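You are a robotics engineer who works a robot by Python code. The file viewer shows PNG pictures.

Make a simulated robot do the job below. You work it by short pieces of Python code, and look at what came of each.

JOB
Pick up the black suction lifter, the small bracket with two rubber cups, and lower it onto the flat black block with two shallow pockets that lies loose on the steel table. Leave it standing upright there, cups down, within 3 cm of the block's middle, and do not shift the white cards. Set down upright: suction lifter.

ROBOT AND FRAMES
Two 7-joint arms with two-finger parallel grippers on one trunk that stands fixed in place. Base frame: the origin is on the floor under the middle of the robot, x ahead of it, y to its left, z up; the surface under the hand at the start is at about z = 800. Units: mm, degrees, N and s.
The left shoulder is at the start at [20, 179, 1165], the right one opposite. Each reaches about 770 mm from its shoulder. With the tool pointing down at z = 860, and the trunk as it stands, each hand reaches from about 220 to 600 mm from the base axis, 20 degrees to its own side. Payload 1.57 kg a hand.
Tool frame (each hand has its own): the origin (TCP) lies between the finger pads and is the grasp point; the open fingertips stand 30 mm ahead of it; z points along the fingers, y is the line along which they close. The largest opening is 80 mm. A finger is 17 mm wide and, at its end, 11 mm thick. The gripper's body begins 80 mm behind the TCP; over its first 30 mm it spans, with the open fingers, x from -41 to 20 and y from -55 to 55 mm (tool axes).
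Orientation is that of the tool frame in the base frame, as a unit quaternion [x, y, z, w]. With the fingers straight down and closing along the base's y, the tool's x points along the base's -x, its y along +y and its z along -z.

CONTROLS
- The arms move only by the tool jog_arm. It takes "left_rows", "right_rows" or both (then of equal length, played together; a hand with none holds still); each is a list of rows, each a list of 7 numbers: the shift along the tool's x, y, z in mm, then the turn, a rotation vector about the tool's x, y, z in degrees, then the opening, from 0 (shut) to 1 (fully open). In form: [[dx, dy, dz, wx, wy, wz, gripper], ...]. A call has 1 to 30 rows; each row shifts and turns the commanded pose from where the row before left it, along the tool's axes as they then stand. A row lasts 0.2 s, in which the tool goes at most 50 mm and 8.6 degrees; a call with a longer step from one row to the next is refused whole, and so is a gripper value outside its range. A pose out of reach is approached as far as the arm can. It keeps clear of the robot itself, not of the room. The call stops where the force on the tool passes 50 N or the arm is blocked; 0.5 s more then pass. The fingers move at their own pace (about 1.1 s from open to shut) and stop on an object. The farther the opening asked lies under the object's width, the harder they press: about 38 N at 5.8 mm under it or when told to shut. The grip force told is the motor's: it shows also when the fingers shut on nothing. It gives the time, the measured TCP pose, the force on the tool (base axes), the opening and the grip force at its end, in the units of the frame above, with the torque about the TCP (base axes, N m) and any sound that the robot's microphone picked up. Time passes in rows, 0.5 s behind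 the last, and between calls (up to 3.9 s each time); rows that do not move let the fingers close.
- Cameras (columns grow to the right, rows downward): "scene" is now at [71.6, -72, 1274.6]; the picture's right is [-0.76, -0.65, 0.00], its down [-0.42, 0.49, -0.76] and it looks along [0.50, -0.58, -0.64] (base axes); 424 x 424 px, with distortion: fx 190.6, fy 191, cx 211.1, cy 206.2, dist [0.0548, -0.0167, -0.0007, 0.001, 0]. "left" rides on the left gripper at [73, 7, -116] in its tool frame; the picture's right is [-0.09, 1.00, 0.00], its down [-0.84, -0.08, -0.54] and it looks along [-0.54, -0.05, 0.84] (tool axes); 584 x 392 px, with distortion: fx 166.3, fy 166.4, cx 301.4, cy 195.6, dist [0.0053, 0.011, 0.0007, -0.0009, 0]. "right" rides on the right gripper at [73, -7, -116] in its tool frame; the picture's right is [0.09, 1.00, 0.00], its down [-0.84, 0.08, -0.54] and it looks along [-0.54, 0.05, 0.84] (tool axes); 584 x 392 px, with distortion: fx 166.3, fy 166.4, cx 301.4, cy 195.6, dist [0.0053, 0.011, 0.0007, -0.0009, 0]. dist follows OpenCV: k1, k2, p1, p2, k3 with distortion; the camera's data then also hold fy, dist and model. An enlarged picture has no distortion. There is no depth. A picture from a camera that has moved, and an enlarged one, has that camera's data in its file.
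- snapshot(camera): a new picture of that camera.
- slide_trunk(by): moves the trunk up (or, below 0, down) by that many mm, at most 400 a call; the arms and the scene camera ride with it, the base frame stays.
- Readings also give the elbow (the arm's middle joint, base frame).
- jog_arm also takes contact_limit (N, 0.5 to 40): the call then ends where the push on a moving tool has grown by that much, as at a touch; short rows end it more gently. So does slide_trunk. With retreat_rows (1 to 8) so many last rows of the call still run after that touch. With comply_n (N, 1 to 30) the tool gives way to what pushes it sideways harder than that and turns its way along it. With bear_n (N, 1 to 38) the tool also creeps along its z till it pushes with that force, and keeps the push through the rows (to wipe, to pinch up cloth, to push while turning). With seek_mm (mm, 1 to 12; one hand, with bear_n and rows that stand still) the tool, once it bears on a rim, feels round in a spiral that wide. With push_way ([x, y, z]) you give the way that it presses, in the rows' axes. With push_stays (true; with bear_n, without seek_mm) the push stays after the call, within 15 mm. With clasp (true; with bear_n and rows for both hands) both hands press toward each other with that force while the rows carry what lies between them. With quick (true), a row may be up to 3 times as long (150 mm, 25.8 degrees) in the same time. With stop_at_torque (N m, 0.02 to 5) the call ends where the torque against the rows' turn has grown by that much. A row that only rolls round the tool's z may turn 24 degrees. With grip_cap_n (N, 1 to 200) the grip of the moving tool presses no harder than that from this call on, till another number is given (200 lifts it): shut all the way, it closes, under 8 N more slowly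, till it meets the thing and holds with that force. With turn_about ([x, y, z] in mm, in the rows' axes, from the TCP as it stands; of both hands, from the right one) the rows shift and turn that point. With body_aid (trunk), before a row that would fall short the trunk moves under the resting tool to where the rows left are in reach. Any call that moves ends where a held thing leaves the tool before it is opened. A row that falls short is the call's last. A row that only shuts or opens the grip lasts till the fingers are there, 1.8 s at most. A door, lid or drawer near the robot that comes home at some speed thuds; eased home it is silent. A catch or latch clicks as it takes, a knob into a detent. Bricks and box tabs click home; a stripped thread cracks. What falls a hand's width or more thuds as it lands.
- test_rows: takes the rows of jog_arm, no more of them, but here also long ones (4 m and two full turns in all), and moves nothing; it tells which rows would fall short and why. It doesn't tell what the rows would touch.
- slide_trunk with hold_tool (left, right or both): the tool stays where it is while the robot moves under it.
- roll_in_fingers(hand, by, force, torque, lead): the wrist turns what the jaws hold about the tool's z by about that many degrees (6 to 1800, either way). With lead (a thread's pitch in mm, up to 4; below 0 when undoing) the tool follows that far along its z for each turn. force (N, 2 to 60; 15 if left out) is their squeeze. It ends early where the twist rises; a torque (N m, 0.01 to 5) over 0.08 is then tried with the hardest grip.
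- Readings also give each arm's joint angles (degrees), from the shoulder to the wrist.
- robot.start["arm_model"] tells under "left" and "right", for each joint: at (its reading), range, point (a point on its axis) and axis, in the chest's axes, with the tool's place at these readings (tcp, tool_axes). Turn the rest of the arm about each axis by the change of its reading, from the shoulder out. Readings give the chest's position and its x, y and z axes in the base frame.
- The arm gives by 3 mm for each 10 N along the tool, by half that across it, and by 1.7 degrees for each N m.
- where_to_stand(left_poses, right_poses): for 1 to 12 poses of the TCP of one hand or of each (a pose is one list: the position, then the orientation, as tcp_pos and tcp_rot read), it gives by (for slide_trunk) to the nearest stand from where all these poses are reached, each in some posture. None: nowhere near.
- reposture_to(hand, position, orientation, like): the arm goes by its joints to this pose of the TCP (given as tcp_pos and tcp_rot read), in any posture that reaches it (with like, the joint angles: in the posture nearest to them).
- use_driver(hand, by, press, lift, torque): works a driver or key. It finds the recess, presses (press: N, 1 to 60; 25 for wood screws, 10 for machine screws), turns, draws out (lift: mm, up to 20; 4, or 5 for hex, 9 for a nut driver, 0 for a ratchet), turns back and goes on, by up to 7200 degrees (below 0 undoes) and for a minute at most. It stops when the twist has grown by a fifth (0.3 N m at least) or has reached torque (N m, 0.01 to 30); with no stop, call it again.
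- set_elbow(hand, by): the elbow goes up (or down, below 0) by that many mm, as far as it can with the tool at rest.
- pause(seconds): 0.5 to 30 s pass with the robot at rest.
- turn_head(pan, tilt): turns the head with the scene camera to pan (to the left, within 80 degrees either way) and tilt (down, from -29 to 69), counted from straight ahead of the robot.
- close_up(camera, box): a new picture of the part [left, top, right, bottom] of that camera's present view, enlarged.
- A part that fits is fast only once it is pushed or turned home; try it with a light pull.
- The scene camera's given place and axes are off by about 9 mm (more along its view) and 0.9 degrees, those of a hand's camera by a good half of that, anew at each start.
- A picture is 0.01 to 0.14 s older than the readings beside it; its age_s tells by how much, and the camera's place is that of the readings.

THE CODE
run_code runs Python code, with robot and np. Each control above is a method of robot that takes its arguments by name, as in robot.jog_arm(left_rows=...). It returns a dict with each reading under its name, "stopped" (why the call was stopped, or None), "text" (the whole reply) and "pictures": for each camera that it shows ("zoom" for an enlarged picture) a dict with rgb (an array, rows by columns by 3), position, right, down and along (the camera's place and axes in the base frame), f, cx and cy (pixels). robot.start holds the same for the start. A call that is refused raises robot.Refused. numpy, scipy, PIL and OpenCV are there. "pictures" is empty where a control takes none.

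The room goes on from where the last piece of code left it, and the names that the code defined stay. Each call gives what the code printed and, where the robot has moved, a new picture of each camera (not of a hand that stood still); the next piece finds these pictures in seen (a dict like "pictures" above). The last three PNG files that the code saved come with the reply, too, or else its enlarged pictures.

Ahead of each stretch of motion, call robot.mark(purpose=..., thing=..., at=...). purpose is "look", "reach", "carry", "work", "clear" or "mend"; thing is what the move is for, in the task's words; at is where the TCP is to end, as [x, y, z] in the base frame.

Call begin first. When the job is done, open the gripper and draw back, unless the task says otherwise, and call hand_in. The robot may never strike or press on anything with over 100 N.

Request:
begin()

```text
The code runs in /workdir/runs/start0.
time: 0.0
left_tcp_pos: [400.5, -22.7, 1097.0]
left_tcp_rot: [0.0, 1.0, 0.0, -0.001]
left_contact_force: [0.2, 0.2, -0.2]
left_ft_torque: [0.02, 0.01, 0.0]
left_gripper_width: 80.1
left_finger_force: 0.1
left_joint angles: [105.6, 13.4, -83.3, 84.3, -75.6, 101.5, -106.8]
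left_elbow: [298.9, 219.1, 1243.3]
right_tcp_pos: [379.7, -404.3, 1032.4]
right_tcp_rot: [-0.001, 1.0, 0.0, 0.0]
right_contact_force: [0.3, -0.2, 0.1]
right_ft_torque: [-0.01, 0.03, 0.04]
right_gripper_width: 80.0
right_finger_force: 0.1
right_joint angles: [-29.1, 117.9, 21.8, 91.4, 114.2, -79.9, 11.4]
right_elbow: [115.4, -431.3, 1280.6]
trunk travel left (down, up): [-219.0, 351.0]
chest position: [0.9, 0.5, 1165.6]
chest axes: [[1.0, 0.0004, 0.0], [-0.0004, 1.0, 0.0], [0.0, 0.0, 1.0]]
head pan, tilt: [-49.4, 40.1]
at 0 s; pictures: scene, right, left
```

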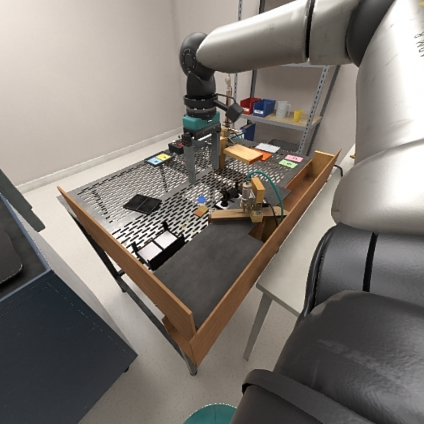

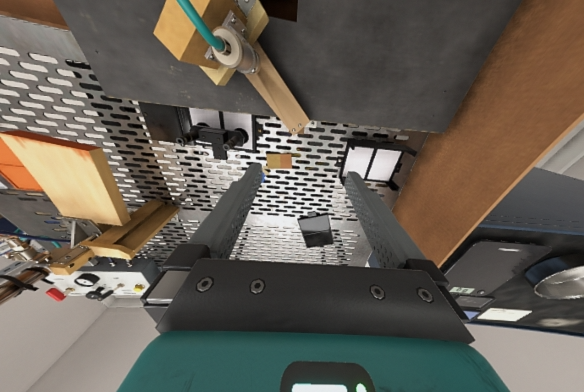

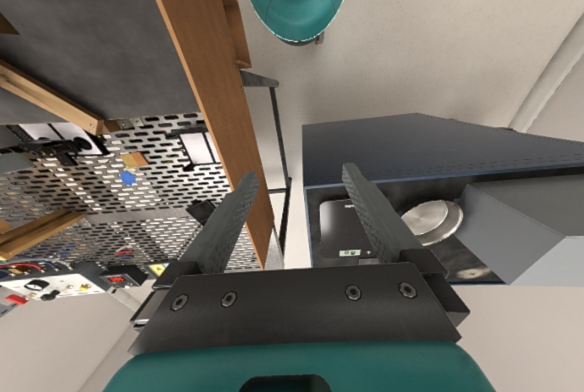

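```python
from PIL import Image
print(robot.start.keys())
for k,p in robot.start['pictures'].items():
    print(k,{a:b for a,b in p.items() if a!='rgb'})
z1=robot.close_up(camera='right',box=[170,90,280,180])
z2=robot.close_up(camera='scene',box=[190,165,270,235])
z3=robot.close_up(camera='right',box=[275,195,355,265])
for z in (z1,z2,z3):
    print(z['text']); print({a:b for a,b in z['pictures']['zoom'].items() if a!='rgb'},z['pictures']['zoom']['rgb'].shape)
```

```text
dict_keys(['stopped', 'text', 'time', 'left_tcp_pos', 'left_tcp_rot', 'left_contact_force', 'left_ft_torque', 'left_gripper_width', 'left_finger_force', 'left_joint angles', 'left_elbow', 'right_tcp_pos', 'right_tcp_rot', 'right_contact_force', 'right_ft_torque', 'right_gripper_width', 'right_finger_force', 'right_joint angles', 'right_elbow', 'trunk travel left (down, up)', 'chest position', 'chest axes', 'head pan, tilt', 'pictures', 'arm_model'])
scene {'position': array([  71.6,  -72. , 1274.6]), 'right': array([-0.7594, -0.6506,  0.    ]), 'down': array([-0.4192,  0.4893, -0.7647]), 'along': array([ 0.4975, -0.5808, -0.6443]), 'f': 190.6, 'cx': 211.1, 'cy': 206.2, 'fy': 191.0, 'dist': array([ 0.0548, -0.0167, -0.0007,  0.001 ,  0.    ]), 'model': 'radial', 'age_s': 0.028}
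right {'position': array([ 308.3, -411.4, 1151.3]), 'right': array([-9.340e-02,  9.957e-01, -4.000e-04]), 'down': array([0.8367, 0.0787, 0.5419]), 'along': array([ 0.5395,  0.0503, -0.8405]), 'f': 166.3, 'cx': 301.4, 'cy': 195.6, 'fy': 166.4, 'dist': array([ 0.0053,  0.011 ,  0.0007, -0.0009,  0.    ]), 'model': 'radial', 'age_s': 0.032}
left {'position': array([ 326.8,  -17.3, 1213.3]), 'right': array([ 9.250e-02,  9.957e-01, -2.000e-04]), 'down': array([ 0.8368, -0.0777,  0.5419]), 'along': array([ 0.5396, -0.0503, -0.8404]), 'f': 166.3, 'cx': 301.4, 'cy': 195.6, 'fy': 166.4, 'dist': array([ 0.0053,  0.011 ,  0.0007, -0.0009,  0.    ]), 'model': 'radial', 'age_s': 0.041}
4.37 times; it has an f, cx and cy of its own
{'position': array([ 308.3, -411.4, 1151.3]), 'right': array([-9.340e-02,  9.957e-01, -4.000e-04]), 'down': array([0.8367, 0.0787, 0.5419]), 'along': array([ 0.5395,  0.0503, -0.8405]), 'f': 726.2, 'cx': 622.6, 'cy': 459.2, 'age_s': 0.032} (391, 584, 3)
5.33 times; it has an f, cx and cy of its own
{'position': array([  71.6,  -72. , 1274.6]), 'right': array([-0.7594, -0.6506,  0.    ]), 'down': array([-0.4192,  0.4893, -0.7647]), 'along': array([ 0.4975, -0.5808, -0.6443]), 'f': 1015.2, 'cx': 112.1, 'cy': 244.4, 'age_s': 0.028} (424, 424, 3)
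5.61 times; it has an f, cx and cy of its own
{'position': array([ 308.3, -411.4, 1151.3]), 'right': array([-9.340e-02,  9.957e-01, -4.000e-04]), 'down': array([0.8367, 0.0787, 0.5419]), 'along': array([ 0.5395,  0.0503, -0.8405]), 'f': 932.6, 'cx': 215.7, 'cy': 3.2, 'age_s': 0.032} (391, 584, 3)
at 0 s; pictures: 002_zoom.png, 003_zoom.png, 004_zoom.png
```

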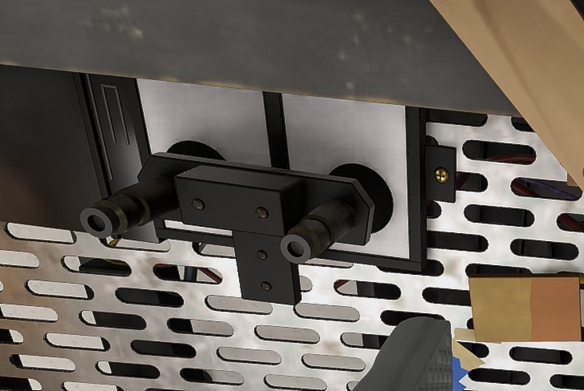

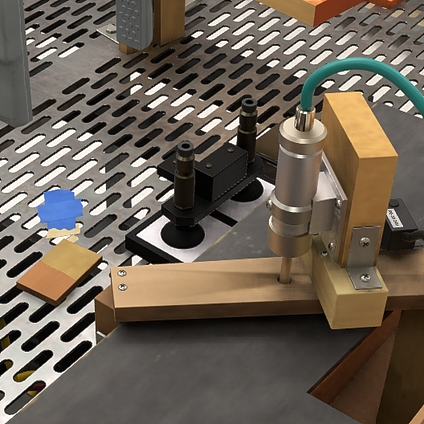

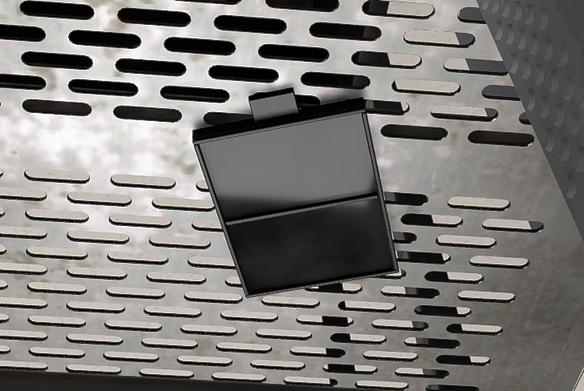

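```python
import cv2
def Z(cam,box,name=None,scale=2):
    z=robot.close_up(camera=cam,box=box)['pictures']['zoom']
    if name:
        im=Image.fromarray(z['rgb']); 
        a=(255*(z['rgb']/255.)**0.6).astype(np.uint8)
        im=Image.fromarray(a).resize((im.width*scale,im.height*scale),Image.LANCZOS); im.save(name)
    print(name,z['f'],z['cx'],z['cy'],z['rgb'].shape)
    return z
zr=Z('right',[180,105,260,165],'zr.png')
zs=Z('scene',[205,170,255,220],'zs.png')
zl=Z('left',[15,115,110,175],'zl.png')
```

```text
zr.png 1086.3 819.8 589.8 (391, 584, 3)
zs.png 1621.0 51.9 306.6 (424, 424, 3)
zl.png 1104.9 1781.8 519.2 (391, 584, 3)
at 0 s; pictures: zr.png, zs.png, zl.png
```

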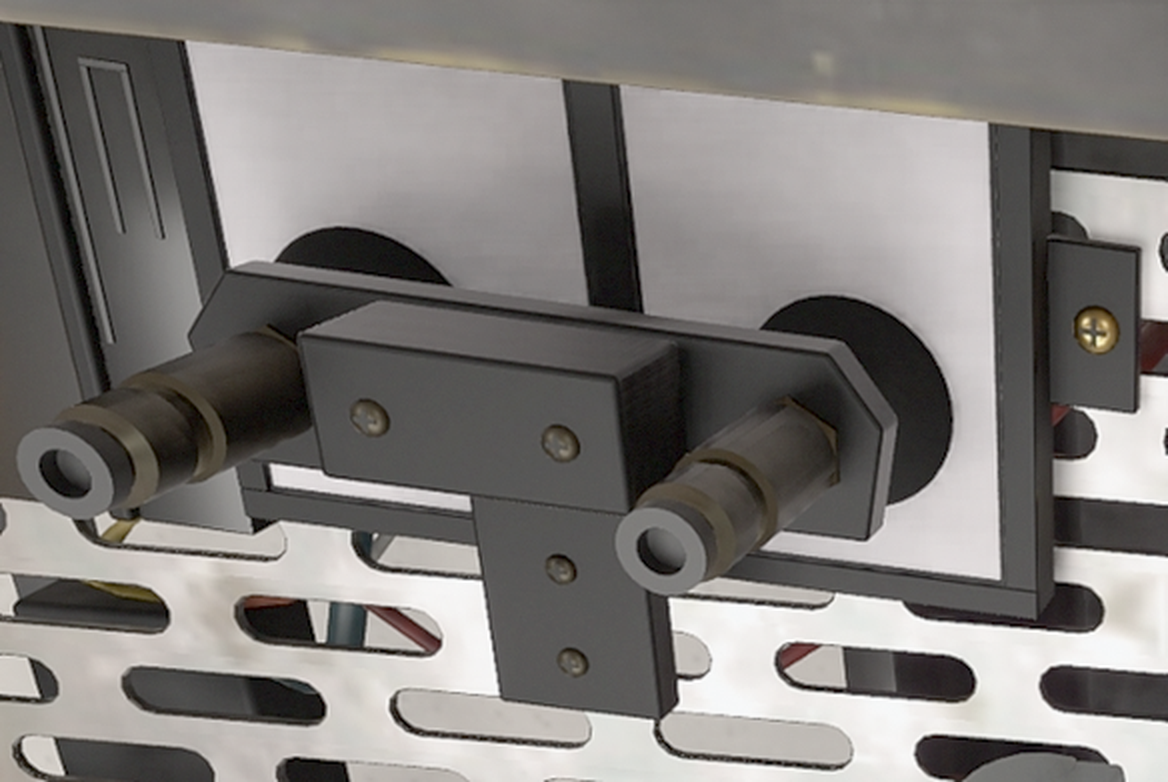

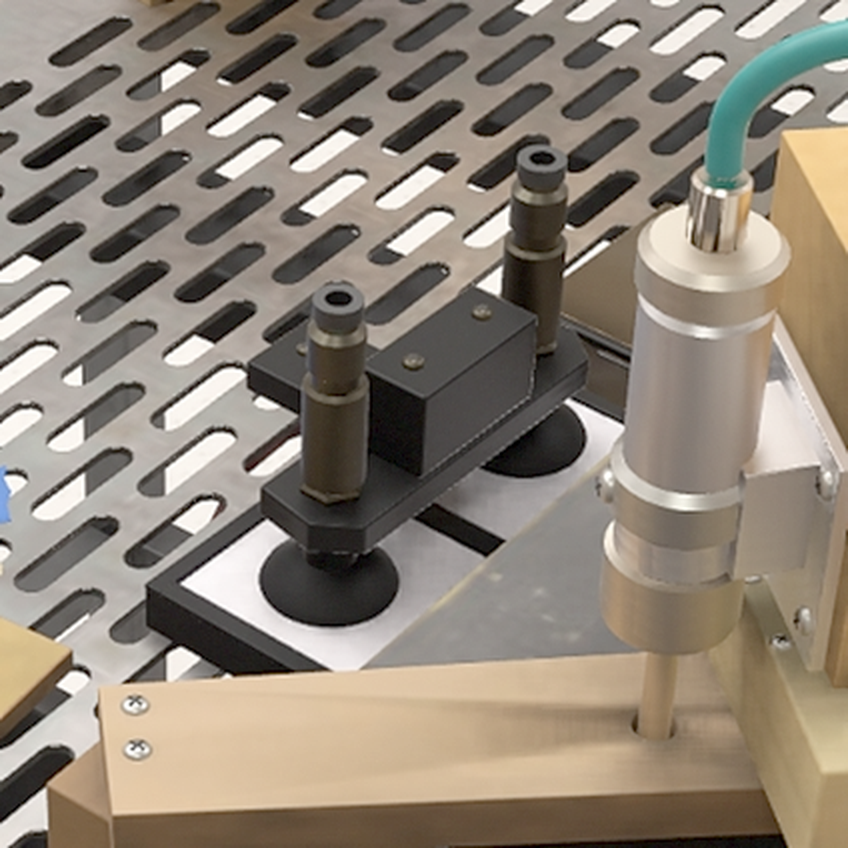

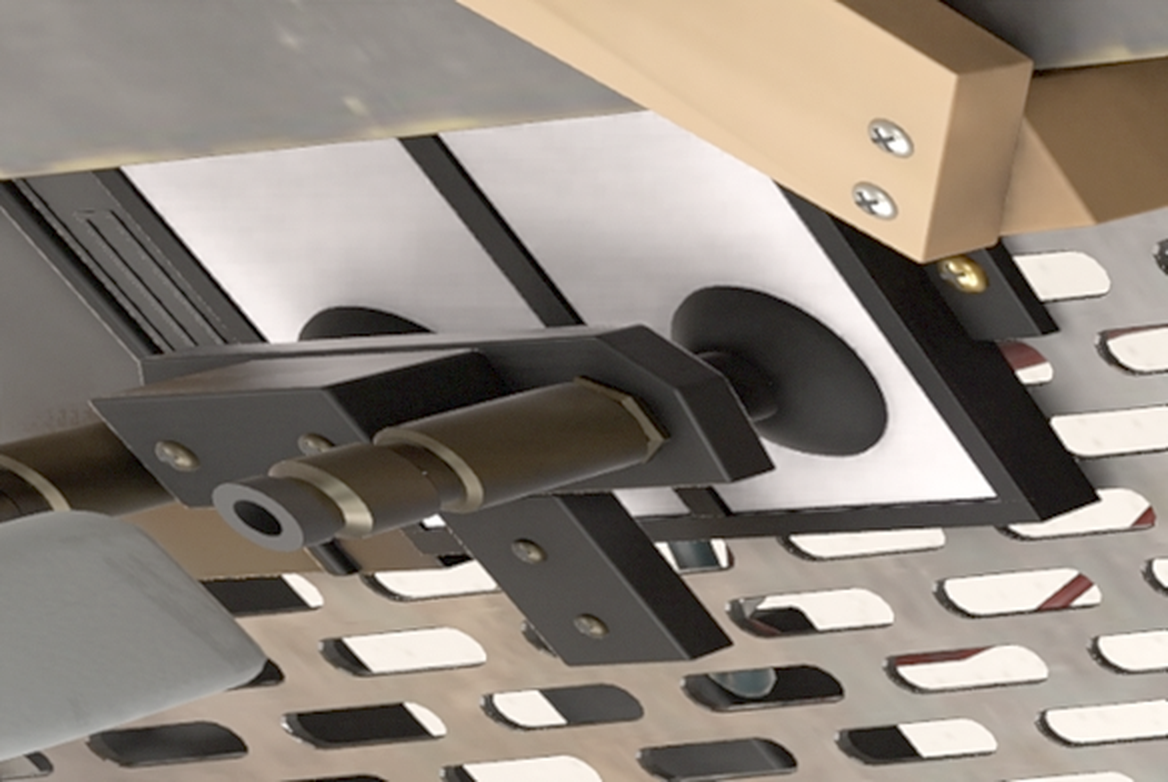

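```python
def ray(p,u,v,s=2):
    u=(u+0.5)/s-0.5; v=(v+0.5)/s-0.5
    if 'dist' in p:
        K=np.array([[p['f'],0,p['cx']],[0,p['fy'],p['cy']],[0,0,1]])
        x,y=cv2.undistortPoints(np.array([[[u,v]]],float),K,np.array(p['dist']))[0,0]
    else:
        x,y=(u-p['cx'])/p['f'],(v-p['cy'])/p['f']
    d=p['right']*x+p['down']*y+p['along']
    return np.array(p['position'],float),d/np.linalg.norm(d)
def tri(*rs):
    A=np.zeros((3,3));b=np.zeros(3)
    for o,d in rs:
        M=np.eye(3)-np.outer(d,d);A+=M;b+=M@o
    P=np.linalg.solve(A,b)
    return P,[round(float(np.linalg.norm(np.cross(P-o,d))),1) for o,d in rs]
def onz(r,z):
    o,d=r; return o+d*(z-o[2])/d[2]
np.set_printoptions(precision=1,suppress=True)
F={'stem+':((660,550),(337,298),(258,515)),'stem-':((65,472),(541,158),None),
'scr+':((560,443),(413,360),(314,443)),'scr-':((369,417),(481,312),(175,455)),
'c--':((299,335),(537,318),(91,401)),'c-+':((617,378),(424,399),(328,388)),'c++':((628,512),(367,360),None),'c+-':((324,472),(476,285),(184,505)),
'tab1':((561,568),None,(527,550)),'tab2':((572,661),(301,349),(589,625)),'brass':((1096,329),None,(962,273)),'card':((1000,579),(178,584),(995,496)),
'blockbase-+':((678,342),(421,476),(478,350)),'tabend+':((659,718),None,(690,659)),'tabend-':((501,698),(248,362),(567,664))}
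for k,v in F.items():
    rs=[ray(p,*q) for p,q in zip((zr,zs,zl),v) if q]
    print(k,*tri(*rs), '| RL', tri(ray(zr,*v[0]),ray(zl,*v[2]))[0] if v[2] else None)
br=Z('right',[280,200,350,255],'br.png')
bs=Z('scene',[117,180,167,230],'bs.png')
bl=Z('left',[165,185,245,240],'bl.png')
```

```text
stem+ [ 394.4 -520.6  894.3] [1.3, 1.5, 1.3] | RL [ 394.8 -520.   893.7]
stem- [ 389.6 -584.9  900.1] [1.8, 1.8] | RL None
scr+ [ 390.  -542.5  868.3] [1.9, 2.2, 1.6] | RL [ 390.5 -541.6  867.7]
scr- [ 389.4 -566.3  868.2] [1.8, 2.4, 1.5] | RL [ 389.9 -565.2  867.6]
c-- [ 380.4 -574.1  866.5] [2.1, 2.8, 1.4] | RL [ 380.9 -572.4  866.3]
c-+ [ 382.  -535.3  866.1] [1.9, 2.4, 1.2] | RL [ 382.6 -533.9  866. ]
c++ [ 397.  -534.3  871.3] [2.3, 2.3] | RL None
c+- [ 397.2 -574.5  867.2] [2.1, 3.0, 1.7] | RL [ 397.8 -573.1  866.6]
tab1 [ 414.9 -554.6  845.7] [1.1, 1.1] | RL [ 414.9 -554.6  845.7]
tab2 [ 428.4 -555.6  846.6] [1.1, 1.4, 1.5] | RL [ 428.7 -555.5  845.6]
brass [ 383.  -485.5  811.2] [1.2, 1.2] | RL [ 383.  -485.5  811.2]
card [ 419.5 -501.1  817.8] [1.8, 1.4, 0.8] | RL [ 419.9 -500.2  818.5]
blockbase-+ [ 381.7 -535.4  845.6] [2.2, 2.6, 1.1] | RL [ 382.3 -533.7  845.8]
tabend+ [ 436.8 -544.8  844.3] [1.1, 1.1] | RL [ 436.8 -544.8  844.3]
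tabend- [ 437.3 -561.9  843.5] [5.6, 9.7, 4.7] | RL [ 435.7 -567.3  844.5]
br.png 1186.5 194.7 -31.4 (391, 584, 3)
bs.png 1623.6 795.9 221.9 (424, 424, 3)
bl.png 1188.4 975.1 75.3 (391, 584, 3)
at 0 s; pictures: br.png, bs.png, bl.png
```

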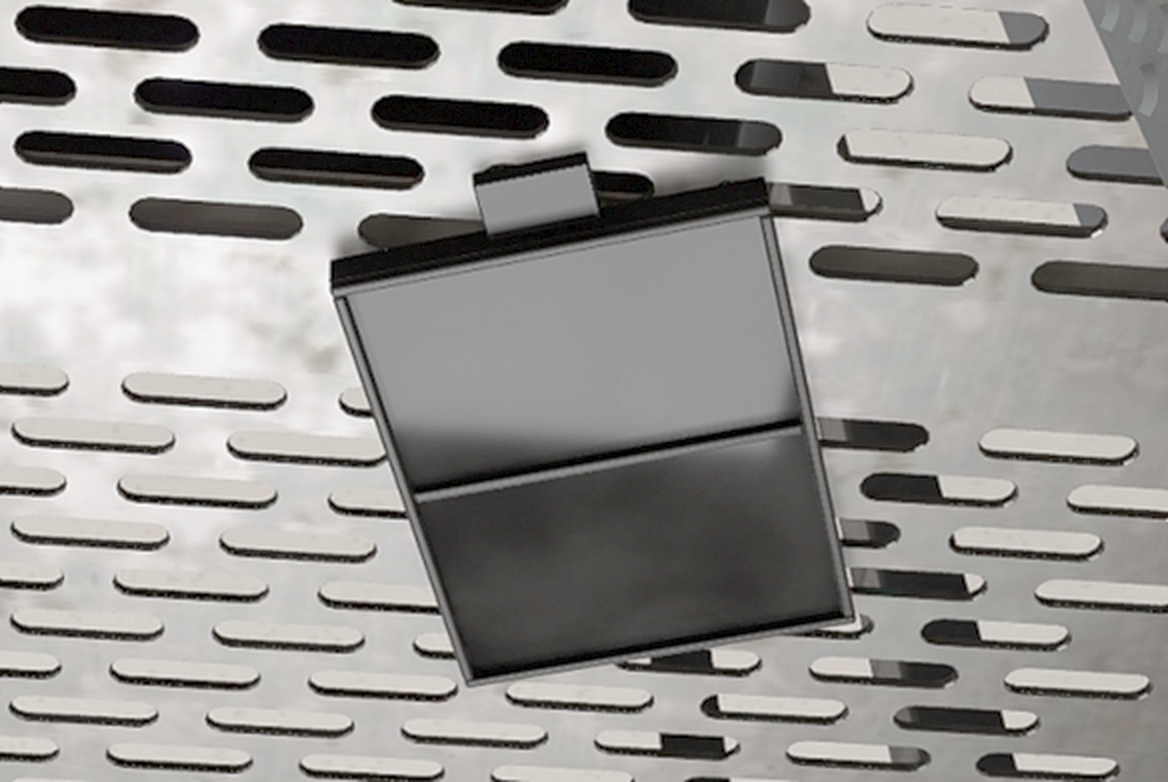

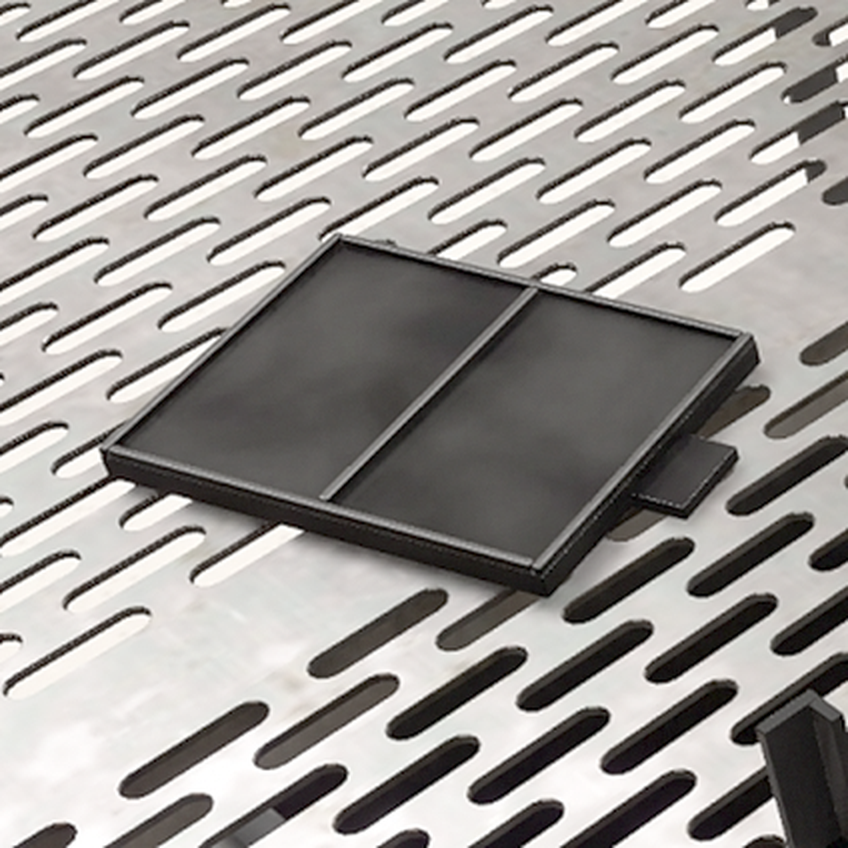

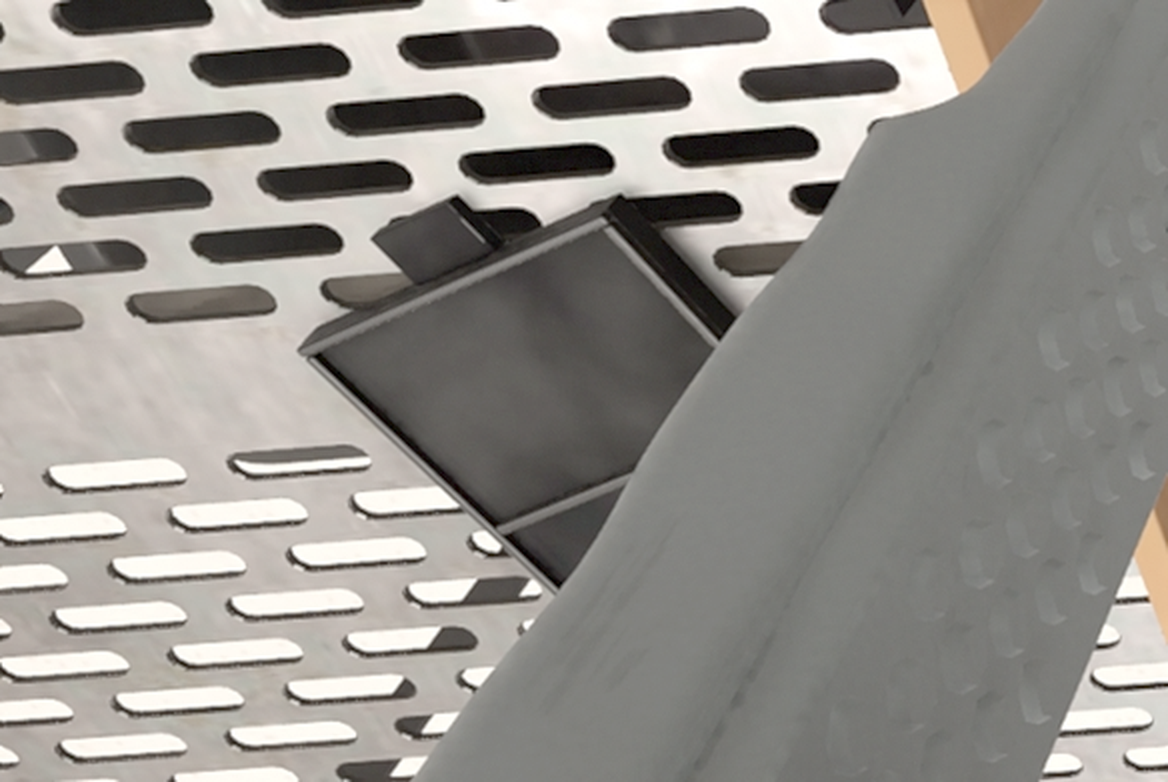

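```python
G={'n-':((332,291),(751,334),(301,353)),'n+':((770,207),(544,571),(609,211)),'f+':((855,620),(102,449),None),'f-':((468,686),(337,234),None),
'mid-':((415,497),(536,288),(499,531)),'mid+':((803,428),(325,497),None),'tab-':((476,184),(737,448),(373,238)),'tab+':((588,163),(686,507),(450,200))}
for k,v in G.items():
    rs=[ray(p,*q) for p,q in zip((br,bs,bl),v) if q]
    print(k,*tri(*rs), '| RL', tri(ray(br,*v[0]),ray(bl,*v[2]))[0] if v[2] else None, onz(rs[0],810), onz(rs[1],810))
o1=Z('scene',[170,120,300,250],'o1.png')
o2=Z('right',[120,0,340,190],'o2.png')
o3=Z('left',[0,50,240,290],'o3.png')
```

```text
n- [ 603.5 -394.4  812.1] [1.7, 1.6, 1.0] | RL [ 603.1 -394.5  813.6] [ 607.6 -394.5  810. ] [ 603.9 -394.2  810. ]
n+ [ 575.8 -316.2  809.9] [3.1, 2.6, 1.3] | RL [ 575.5 -316.3  812.4] [ 579.7 -315.6  810. ] [ 572.2 -314.4  810. ]
f+ [ 689.7 -277.   805.5] [2.2, 2.2] | RL None [ 688.  -277.8  810. ] [ 680.2 -274.6  810. ]
f- [ 717.5 -356.3  806.9] [1.5, 1.5] | RL None [ 716.2 -356.4  810. ] [ 710.7 -354.   810. ]
mid- [ 655.9 -373.3  812.1] [1.8, 2.0, 1.3] | RL [ 655.1 -373.7  813.8] [ 660.6 -373.4  810. ] [ 656.4 -372.3  810. ]
mid+ [ 634.1 -299.1  807.6] [1.9, 1.9] | RL None [ 634.4 -299.   810. ] [ 628.4 -297.6  810. ]
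tab- [ 579.2 -370.   807. ] [2.0, 1.9, 1.0] | RL [ 578.9 -370.   808.9] [ 579.4 -370.2  810. ] [ 573.6 -366.4  810. ]
tab+ [ 571.9 -350.2  806.9] [2.4, 2.0, 1.1] | RL [ 571.6 -350.2  808.9] [ 572.6 -350.5  810. ] [ 566.  -346.8  810. ]
o1.png 627.7 135.0 280.1 (424, 424, 3)
o2.png 351.7 438.5 403.2 (391, 584, 3)
o3.png 274.2 506.5 236.9 (391, 584, 3)
at 0 s; pictures: o1.png, o2.png, o3.png
```

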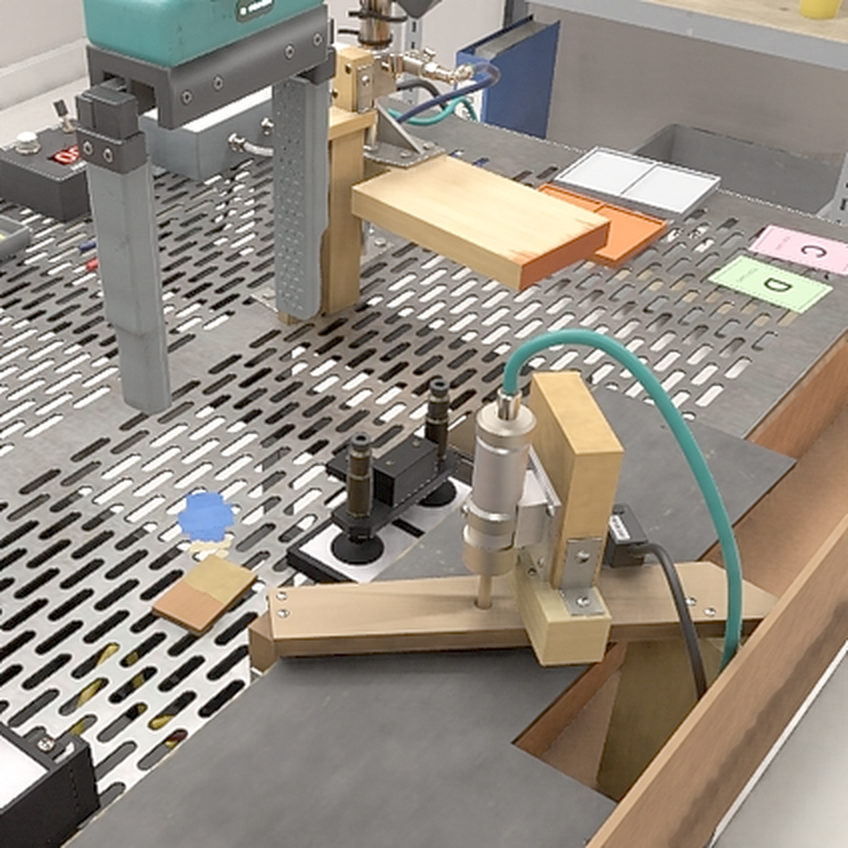

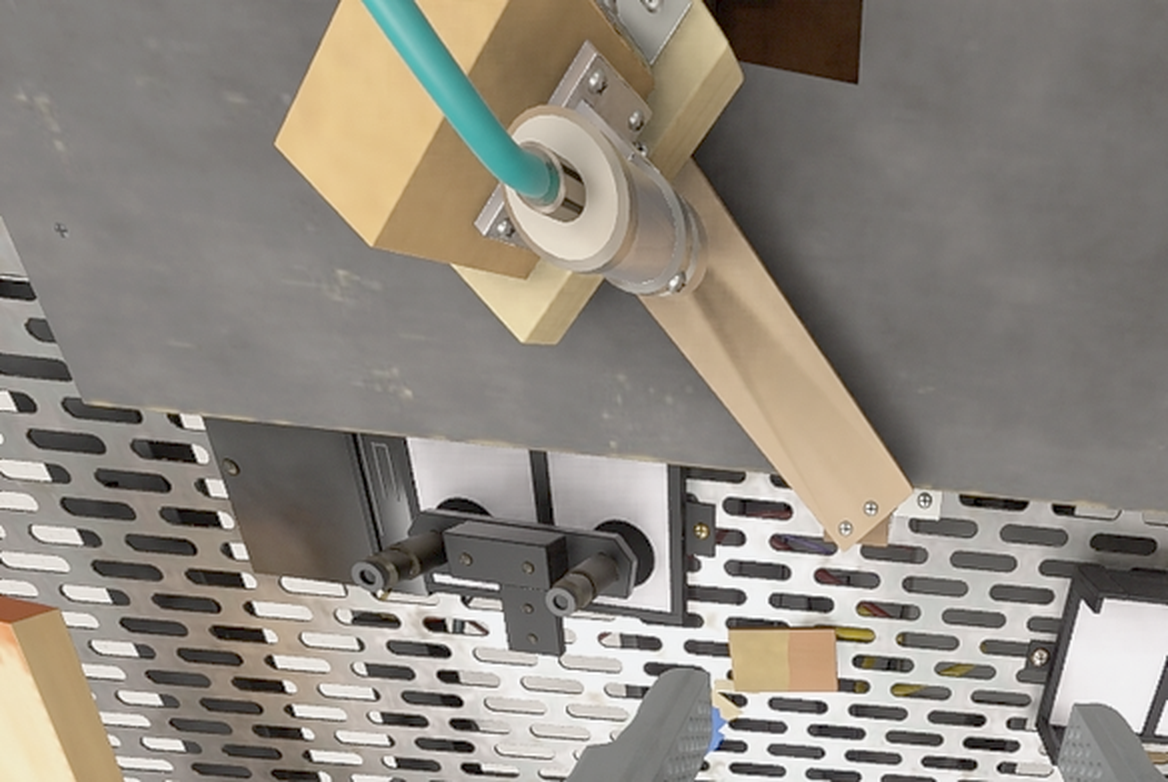

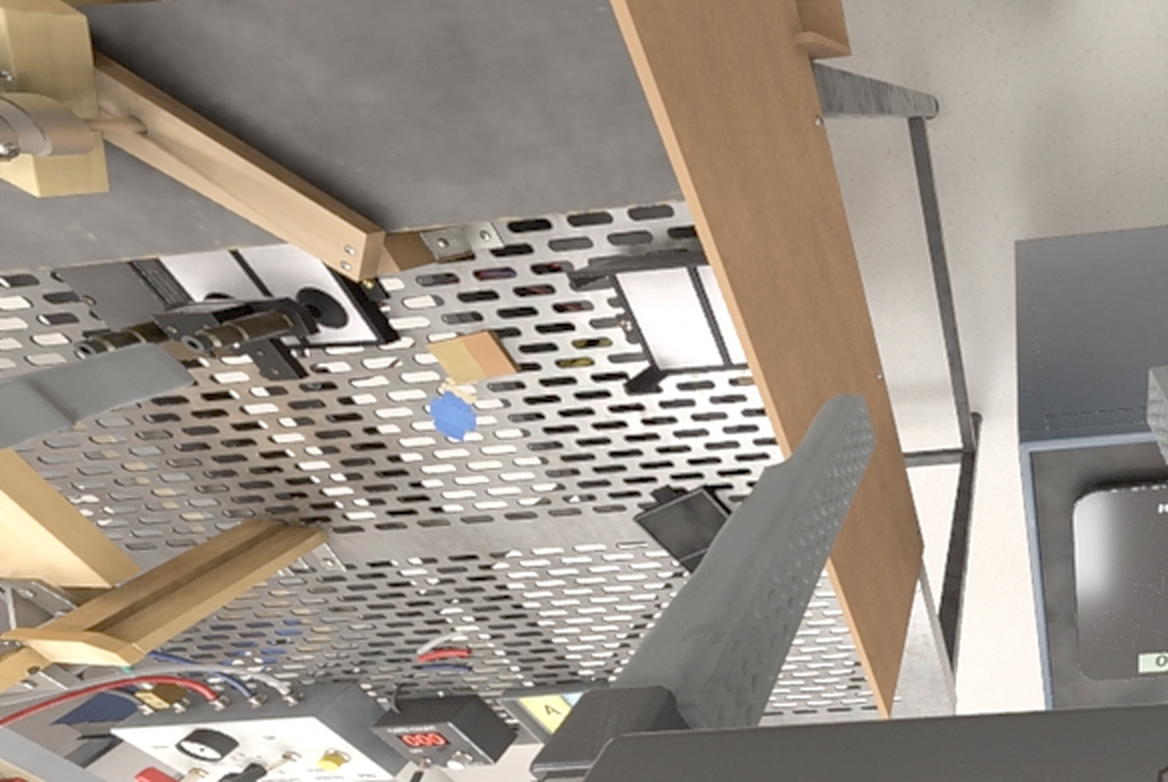

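```python
print('fitting',tri(ray(o1,509,395),ray(o2,535,178)))
print('post a',tri(ray(o1,579,372),ray(o2,275,146)))
print('post b',tri(ray(o1,531,373),ray(o2,372,246)))
print('lever screw',tri(ray(o1,282,597),ray(o2,845,528),ray(o3,346,267)))
print('plank corner?',tri(ray(o1,521,290),ray(o2,57,609)), tri(ray(o1,521,263),ray(o2,8,621)))
print('post2 foot',tri(ray(o1,290,322),ray(o3,325,533)))
np.set_printoptions(precision=3,suppress=True)
import pprint; pprint.pprint(robot.start['arm_model']['right'])
from scipy.spatial.transform import Rotation as Rot
def Rtool(az,tilt,camtop):
    # fingers lean toward azimuth az by tilt; camera on the upper (outer) side if camtop
    a=np.radians(az);t=np.radians(tilt)
    h=np.array([np.cos(a),np.sin(a),0]);z=h*np.sin(t)+np.array([0,0,-np.cos(t)])
    x=h*np.cos(t)+np.array([0,0,np.sin(t)])
    if not camtop:x=-x
    return np.column_stack([x,np.cross(z,x),z])
def pose(p,R): return [float(v) for v in p]+[float(v) for v in Rot.from_matrix(R).as_quat()]
for camtop in (False,True):
  for t in (0,10,15,20,25,30,35,40):
    Rg=Rtool(-92,t,camtop);Rp=Rtool(19,t,camtop)
    pg=np.array([389.7,-554.4,856])-22*Rg[:,2]; pp=np.array([646,-336,848])-22*Rp[:,2]
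    a=robot.where_to_stand(right_poses=[pose(pg,Rg)]); b=robot.where_to_stand(right_poses=[pose(pp,Rp),pose(pp+[0,0,50],Rp)])
    print(camtop,t,a['text'].replace('\n',' '),'|',b['text'].replace('\n',' '))
```

```text
fitting (array([ 287.1, -474.4,  989. ]), [1.6, 1.6])
post a (array([ 284.3, -528.9,  974.9]), [3.1, 3.1])
post b (array([ 298.6, -512.9,  976.9]), [2.0, 2.0])
lever screw (array([ 363. , -419.1,  871.5]), [1.7, 1.6, 0.9])
plank corner? (array([ 408.8, -696. ,  905.3]), [3.5, 3.5]) (array([ 405.7, -687.3,  927.9]), [2.6, 2.6])
post2 foot (array([ 598.3, -708.6,  805. ]), [4.4, 4.4])
{'at': [-29.15, 117.86, 21.79, 91.43, 114.24, -79.88, 11.43],
 'axis': [[0.0, -1.0, 0.0],
          [-0.8734, 0.0, 0.487],
          [0.2276, -0.8841, 0.4082],
          [0.0756, 0.4339, 0.8978],
          [0.9648, 0.1955, -0.1757],
          [0.1986, -0.9801, -0.0002],
          [0.0, 0.0002, -1.0]],
 'point': [[20.0, -113.2, 0.0],
           [20.0, -179.2, 0.0],
           [39.9, -256.5, 35.7],
           [113.8, -431.8, 114.2],
           [203.9, -439.8, 110.5],
           [380.2, -404.1, 78.4],
           [380.2, -404.1, 23.4]],
 'range': [[-66.0, 170.0],
           [-23.0, 147.0],
           [-147.0, 147.0],
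           [2.0, 144.0],
           [-164.0, 164.0],
           [-115.0, 115.0],
           [-172.0, 172.0]],
 'slides': [False, False, False, False, False, False, False],
 'tcp': [380.2, -404.0, -131.6],
 'tool_axes': [[-1.0, -0.0005, 0.0],
               [-0.0005, 1.0, 0.0002],
               [0.0, 0.0002, -1.0]]}
False 0 by: -100.0 | by: None
False 10 by: -100.0 | by: None
False 15 by: -100.0 | by: None
False 20 by: -100.0 | by: None
False 25 by: -100.0 | by: None
False 30 by: -100.0 | by: None
False 35 by: -100.0 | by: None
False 40 by: -100.0 | by: -100.0
True 0 by: -100.0 | by: None
True 10 by: -100.0 | by: None
True 15 by: -100.0 | by: None
True 20 by: -100.0 | by: None
True 25 by: -100.0 | by: None
True 30 by: -100.0 | by: None
True 35 by: -100.0 | by: None
True 40 by: -100.0 | by: -100.0
at 0 s; pictures: scene
```

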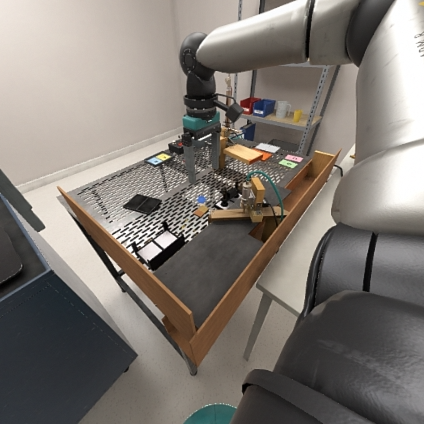

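```python
M=robot.start['arm_model']['right']
AX=np.array(M['axis']);PT=np.array(M['point']);Q0=np.array(M['at']);RNG=np.array(M['range'])
def fk(q,chest):
    R=np.eye(3);t=np.zeros(3);pts=[]
    for i in range(7):
        pts.append(R@PT[i]+t+chest)
        Ri=Rot.from_rotvec(AX[i]/np.linalg.norm(AX[i])*np.radians(q[i]-Q0[i])).as_matrix()
        t=t+R@(PT[i]-Ri@PT[i]);R=R@Ri
    return R@np.array(M['tcp'])+t+chest,R@np.array(M['tool_axes']).T,np.array(pts)
for e in (2,10,15,20,25,30,40,50,60):
    q=Q0.copy();q[3]=e;_,_,pts=fk(q,np.zeros(3));print(e,np.linalg.norm(pts[5]-pts[1]))
for t in (25,30,32,34,36,38,40,45):
    Rp=Rtool(19,t,True); pp=np.array([646,-336,848])-22*Rp[:,2]
    w=pp-210*Rp[:,2]
    print(t,w,np.linalg.norm((w-[20.9,-178.7,0])[:2]),[robot.where_to_stand(right_poses=[pose(pp+[0,0,dz],Rp)])['text'] for dz in (0,20,50,100)])
```

```text
2 560.9202744747262
10 562.8212570997986
15 562.6191934388388
20 561.3478577180307
25 559.0096816264212
30 555.6091376806381
40 545.6489884955208
50 531.5436105669856
60 513.4009700833165
25 [ 553.294 -367.921 1058.263] 565.0206661055702 ['by: None', 'by: None', 'by: None', 'by: None']
30 [ 536.32  -373.766 1048.918] 551.097382055697 ['by: None', 'by: None', 'by: None', 'by: None']
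32 [ 529.757 -376.026 1044.747] 545.7771015067916 ['by: None', 'by: None', 'by: None', 'by: None']
34 [ 523.335 -378.237 1040.337] 540.6072122354175 ['by: None', 'by: None', 'by: None', 'by: None']
36 [ 517.063 -380.396 1035.692] 535.5926044059009 ['by: None', 'by: None', 'by: None', 'by: None']
38 [ 510.948 -382.502 1030.818] 530.7377982216403 ['by: -100.0', 'by: -100.0', 'by: -100.0', 'by: 0.0']
40 [ 504.998 -384.551 1025.722] 526.0469424878619 ['by: -100.0', 'by: -100.0', 'by: -100.0', 'by: 0.0']
45 [ 490.889 -389.409 1012.049] 515.0609807540136 ['by: -100.0', 'by: -100.0', 'by: -100.0', 'by: 0.0']
at 0 s; pictures: scene
```

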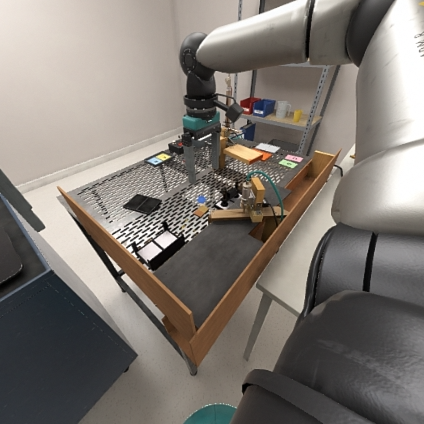

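```python
def rows_from(p,R,poses,grips):
    rows=[]
    for (p2,R2),g in zip(poses,grips):
        d=R.T@(p2-p);w=Rot.from_matrix(R.T@R2).as_rotvec(degrees=True)
        rows.append([float(v) for v in (*d,*w,g)]);p,R=p2,R2
    return rows
def cur(r): return np.array(r['right_tcp_pos'],float),Rot.from_quat(r['right_tcp_rot']).as_matrix()
p0,R0=cur(robot.start)
for camtop in (False,True):
  for t in (20,25,30,34,38):
    Rp=Rtool(19,t,camtop); pp=np.array([646,-336,848+110])-22*Rp[:,2]
    r=robot.test_rows(right_rows=rows_from(p0,R0,[(pp,Rp)],[1]))
    print(camtop,t,r['text'])
```

```text
False 20 right hand would fall short: row 1 (row 1: joint 1, 2 at its end (1 is at the shoulder); short by 68.0 mm and 7.0 degrees; no clear posture reaches the last pose from here; it does with the tool turned by [10.0, -28.0, 0.0] degrees about the base axes; with body_aid the robot looks for a place from which the rows are in reach)
False 25 right hand would fall short: row 1 (row 1: joint 1, 2 at its end (1 is at the shoulder); short by 50.0 mm and 5.0 degrees; no clear posture reaches the last pose from here; it does with the tool turned by [-6.0, -13.0, -4.0] degrees about the base axes; with body_aid the robot looks for a place from which the rows are in reach)
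False 30 right hand would fall short: row 1 (row 1: joint 1, 2 at its end (1 is at the shoulder); short by 33.0 mm and 4.0 degrees; another posture of the arm reaches the last pose; with body_aid the robot looks for a place from which the rows are in reach)
False 34 right hand would fall short: row 1 (row 1: joint 1, 2, 5 at its end (1 is at the shoulder); short by 21.0 mm and 3.0 degrees; another posture of the arm reaches the last pose; with body_aid the robot looks for a place from which the rows are in reach)
False 38 right hand would fall short: row 1 (row 1: joint 1, 5 at its end (1 is at the shoulder); short by 15.0 mm and 2.0 degrees; another posture of the arm reaches the last pose; with body_aid the robot looks for a place from which the rows are in reach)
True 20 right hand would fall short: row 1 (row 1: joint 1, 2 at its end (1 is at the shoulder); short by 82.0 mm and 47.0 degrees; no clear posture reaches the last pose from here; it does with the tool turned by [10.0, -28.0, 0.0] degrees about the base axes; with body_aid the robot looks for a place from which the rows are in reach)
True 25 right hand would fall short: row 1 (row 1: joint 1, 2, 5 at its end (1 is at the shoulder); short by 63.0 mm and 37.0 degrees; no clear posture reaches the last pose from here; it does with the tool turned by [-6.0, -13.0, -4.0] degrees about the base axes; with body_aid the robot looks for a place from which the rows are in reach)
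True 30 right hand would fall short: row 1 (row 1: joint 1, 5 at its end (1 is at the shoulder); short by 48.0 mm and 29.0 degrees; another posture of the arm reaches the last pose; with body_aid the robot looks for a place from which the rows are in reach)
True 34 right hand would fall short: row 1 (row 1: joint 1, 5 at its end (1 is at the shoulder); short by 35.0 mm and 20.0 degrees; another posture of the arm reaches the last pose; with body_aid the robot looks for a place from which the rows are in reach)
True 38 right hand would fall short: row 1 (row 1: joint 1, 5 at its end (1 is at the shoulder); short by 26.0 mm and 15.0 degrees; another posture of the arm reaches the last pose; with body_aid the robot looks for a place from which the rows are in reach)
at 0 s; pictures: scene
```

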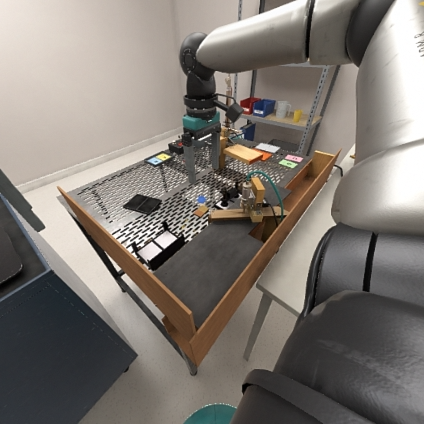

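```python
from scipy.optimize import least_squares
np.set_printoptions(precision=1,suppress=True,linewidth=150)
def swivel(pts):
    s,e,w=pts[1],pts[3],pts[5];n=(w-s)/np.linalg.norm(w-s)
    up=np.array([0,0,1.])-n*n[2];up/=np.linalg.norm(up);out=np.cross(n,up)
    return np.degrees(np.arctan2((e-s)@out,(e-s)@up))
def ik(p,R,chest,q0,sw=None):
    def f(q):
        a,B,pts=fk(q,chest)
        r=[*(a-p),*(Rot.from_matrix(B@R.T).as_rotvec(degrees=True)*3)]
        if sw is not None:r.append((swivel(pts)-sw+180)%360-180)
        return np.array(r+list(1e-3*(q-q0)))
    s=least_squares(f,np.clip(q0,RNG[:,0]+.1,RNG[:,1]-.1),bounds=(RNG[:,0],RNG[:,1]),max_nfev=60)
    return s.x,np.linalg.norm(s.fun[:7])
C=np.array([389.7,-554.4,0]);AZ=-92.
def tcp_for(c,az,t,camtop,ztip,off=10):
    R=Rtool(az,t,camtop);h=np.array([np.cos(np.radians(az)),np.sin(np.radians(az)),0])
    return np.array([c[0],c[1],ztip])+off*h-30*R[:,2],R
ch0=np.array(robot.start['chest position'])
print('start swivel',swivel(fk(Q0,ch0)[2]))
rng=np.random.default_rng(0)
def allsol(p,R,ch,sw,n=10):
    out=[]
    for i in range(n):
        q,e=ik(p,R,ch,rng.uniform(RNG[:,0],RNG[:,1]),sw)
        if e<0.5 and not any(np.abs(q-o).max()<3 for o in out):out.append(q)
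    return out
for camtop in (False,True):
    for nm,(p,R),ch in (('grasp',tcp_for(C,AZ,36,camtop,853.5),ch0-[0,0,100]),('place',tcp_for([645,-336],19,36,camtop,845),ch0-[0,0,100])):
        for sw in (30,60,90,120):
            for q in allsol(p,R,ch,sw):
                print(camtop,nm,sw,q,fk(q,ch)[2][3])
```

```text
start swivel 65.91602742757752
False grasp 30 [-40.7 135.6  -2.7  86.6 -85.3  56.7 -66.1] [ 177.5 -383.6 1204. ]
False grasp 30 [-40.7 135.6  -2.7  86.6  94.7 -56.7 113.9] [ 177.5 -383.6 1204. ]
False grasp 90 [ 83.5  74.5 -85.3  86.6  53.3 -96.9 102.4] [ 125.6 -451.8 1056.1]
False grasp 90 [  83.5   74.5  -85.3   86.6 -126.7   96.9  -77.6] [ 125.6 -451.8 1056.1]
False grasp 120 [  40.1   61.9  -21.7   86.6   28.  -110.8   85.9] [ 135.3 -430.8  970.6]
False place 60 [ 100.3   40.  -125.9   44.8  134.2  -43.   -29.3] [ 257.8 -348.5 1092. ]
False place 90 [ 86.4  43.3 -88.6  44.8 -78.4  53.4 158.1] [ 252.  -357.7 1051.8]
False place 90 [ 86.4  43.3 -88.6  44.8 101.6 -53.4 -21.9] [ 252.  -357.7 1051.8]
False place 120 [ 72.8  39.5 -51.5  44.8  74.2 -65.1 -22.4] [ 254.2 -347.  1011.6]
False place 120 [  72.8   39.5  -51.5   44.8 -105.8   65.1  157.6] [ 254.2 -347.  1011.6]
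True grasp 30 [-40.8 135.6  -2.6  86.5  94.8 -56.7 -66.1] [ 177.6 -383.5 1204. ]
True grasp 30 [-40.8 135.6  -2.6  86.5 -85.2  56.7 113.9] [ 177.6 -383.5 1204. ]
True grasp 60 [ -47.4  116.3   25.6   86.5 -105.8   77.8  111.7] [ 141.2 -434.5 1141.5]
True grasp 90 [ 83.5  74.5 -85.3  86.5  53.3 -96.9 -77.6] [ 125.7 -451.8 1056.1]
True grasp 120 [  40.2   61.9  -21.8   86.5   28.  -110.8  -94.1] [ 135.4 -430.7  970.7]
True place 60 [ 100.4   40.  -125.9   44.9  -45.8   42.9  -29.3] [ 257.8 -348.5 1092. ]
True place 60 [ 100.4   40.  -125.9   44.9  134.1  -42.9  150.8] [ 257.8 -348.5 1092. ]
True place 90 [ 86.4  43.3 -88.6  44.9 -78.4  53.4 -21.9] [ 251.9 -357.8 1051.8]
True place 120 [  72.7   39.5  -51.5   44.9 -105.8   65.1  -22.4] [ 254.1 -347.1 1011.6]
True place 120 [ 72.7  39.5 -51.5  44.9  74.2 -65.1 157.6] [ 254.1 -347.1 1011.6]
at 0 s; pictures: none, as the robot has not moved
```

```python
def plane(p,a,b,s=2):
    o,d1=ray(p,*a,s);_,d2=ray(p,*b,s);n=np.cross(d1,d2);return o,n/np.linalg.norm(n)
def hit(r,pl):
    o,d=r;return o+d*((pl[0]-o)@pl[1])/(d@pl[1])
pl=plane(zr,(0,21),(1160,138))
print('platform edge',hit(ray(zs,370,662),pl),hit(ray(zs,610,457),pl))
for z in (893,895,897):print('stems',onz(ray(zr,660,550),z),onz(ray(zr,65,472),z))
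for z in (867,):print('block',[onz(ray(zr,*q),z) for q in ((299,335),(617,378),(628,512),(324,472))])
T=36
pg,Rg=tcp_for(C,AZ,T,False,853.5)
for dz in (0,60,130):
  for sw in (55,65,75):
    q,e=ik(pg+[0,0,dz],Rg,ch0,np.array([110,65,-120,86,70,-85,105.]),sw);print(dz,sw,q,round(e,2),fk(q,ch0)[2][[3,5]].ravel())
h1=Z('scene',[160,20,270,190],'h1.png')
h2=Z('left',[0,0,160,200],'h2.png')
```

```text
platform edge [ 352.5 -482.4  845.3] [ 352.2 -568.1  847.8]
stems [ 396.1 -520.6  893. ] [ 393.3 -588.5  893. ]
stems [ 395.4 -519.8  895. ] [ 392.6 -587.1  895. ]
stems [ 394.7 -518.9  897. ] [ 392.  -585.8  897. ]
block [array([ 381.8, -572.3,  867. ]), array([ 383.3, -533.7,  867. ]), array([ 400.3, -535. ,  867. ]), array([ 398.7, -573.1,  867. ])]
0 55 [ 109.4   63.3 -144.2   81.4   68.3  -68.6  119.4] 0.0 [ 166.1 -431.4 1192.3  394.2 -423.4 1047.7]
0 65 [  98.8   67.7 -126.8   81.4   61.9  -74.8  116.4] 0.0 [ 153.2 -439.7 1168.8  394.2 -423.4 1047.7]
0 75 [  82.8   70.5 -104.1   81.4   55.3  -80.5  112.8] 0.0 [ 142.4 -444.  1143.4  394.2 -423.4 1047.7]
60 55 [ 121.4   65.  -147.    84.7   70.4  -76.   114.4] 5.55 [ 150.4 -436.1 1216.7  396.9 -423.1 1106.7]
60 65 [ 117.9   67.8 -140.2   85.4   67.2  -78.7  113.3] 0.0 [ 143.  -441.6 1205.6  394.2 -423.4 1107.7]
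60 75 [ 103.2   72.  -118.8   85.4   60.5  -85.   110.2] 0.0 [ 134.5 -448.1 1178.1  394.2 -423.4 1107.7]
130 55 [ 132.    65.1 -147.    84.9   73.1  -84.8  107.8] 11.87 [ 138.3 -436.5 1239.3  400.7 -422.7 1176.2]
130 65 [ 133.    66.4 -147.    86.3   72.1  -84.9  107.8] 2.54 [ 132.7 -439.5 1237.4  395.6 -423.2 1177.4]
130 75 [ 124.9   70.5 -133.7   86.6   66.8  -89.7  105.9] 0.0 [ 127.8 -446.4 1216.3  394.2 -423.4 1177.7]
h1.png 495.8 201.9 465.7 (424, 424, 3)
h2.png 341.4 630.7 382.5 (391, 584, 3)
at 0 s; pictures: h1.png, h2.png
```

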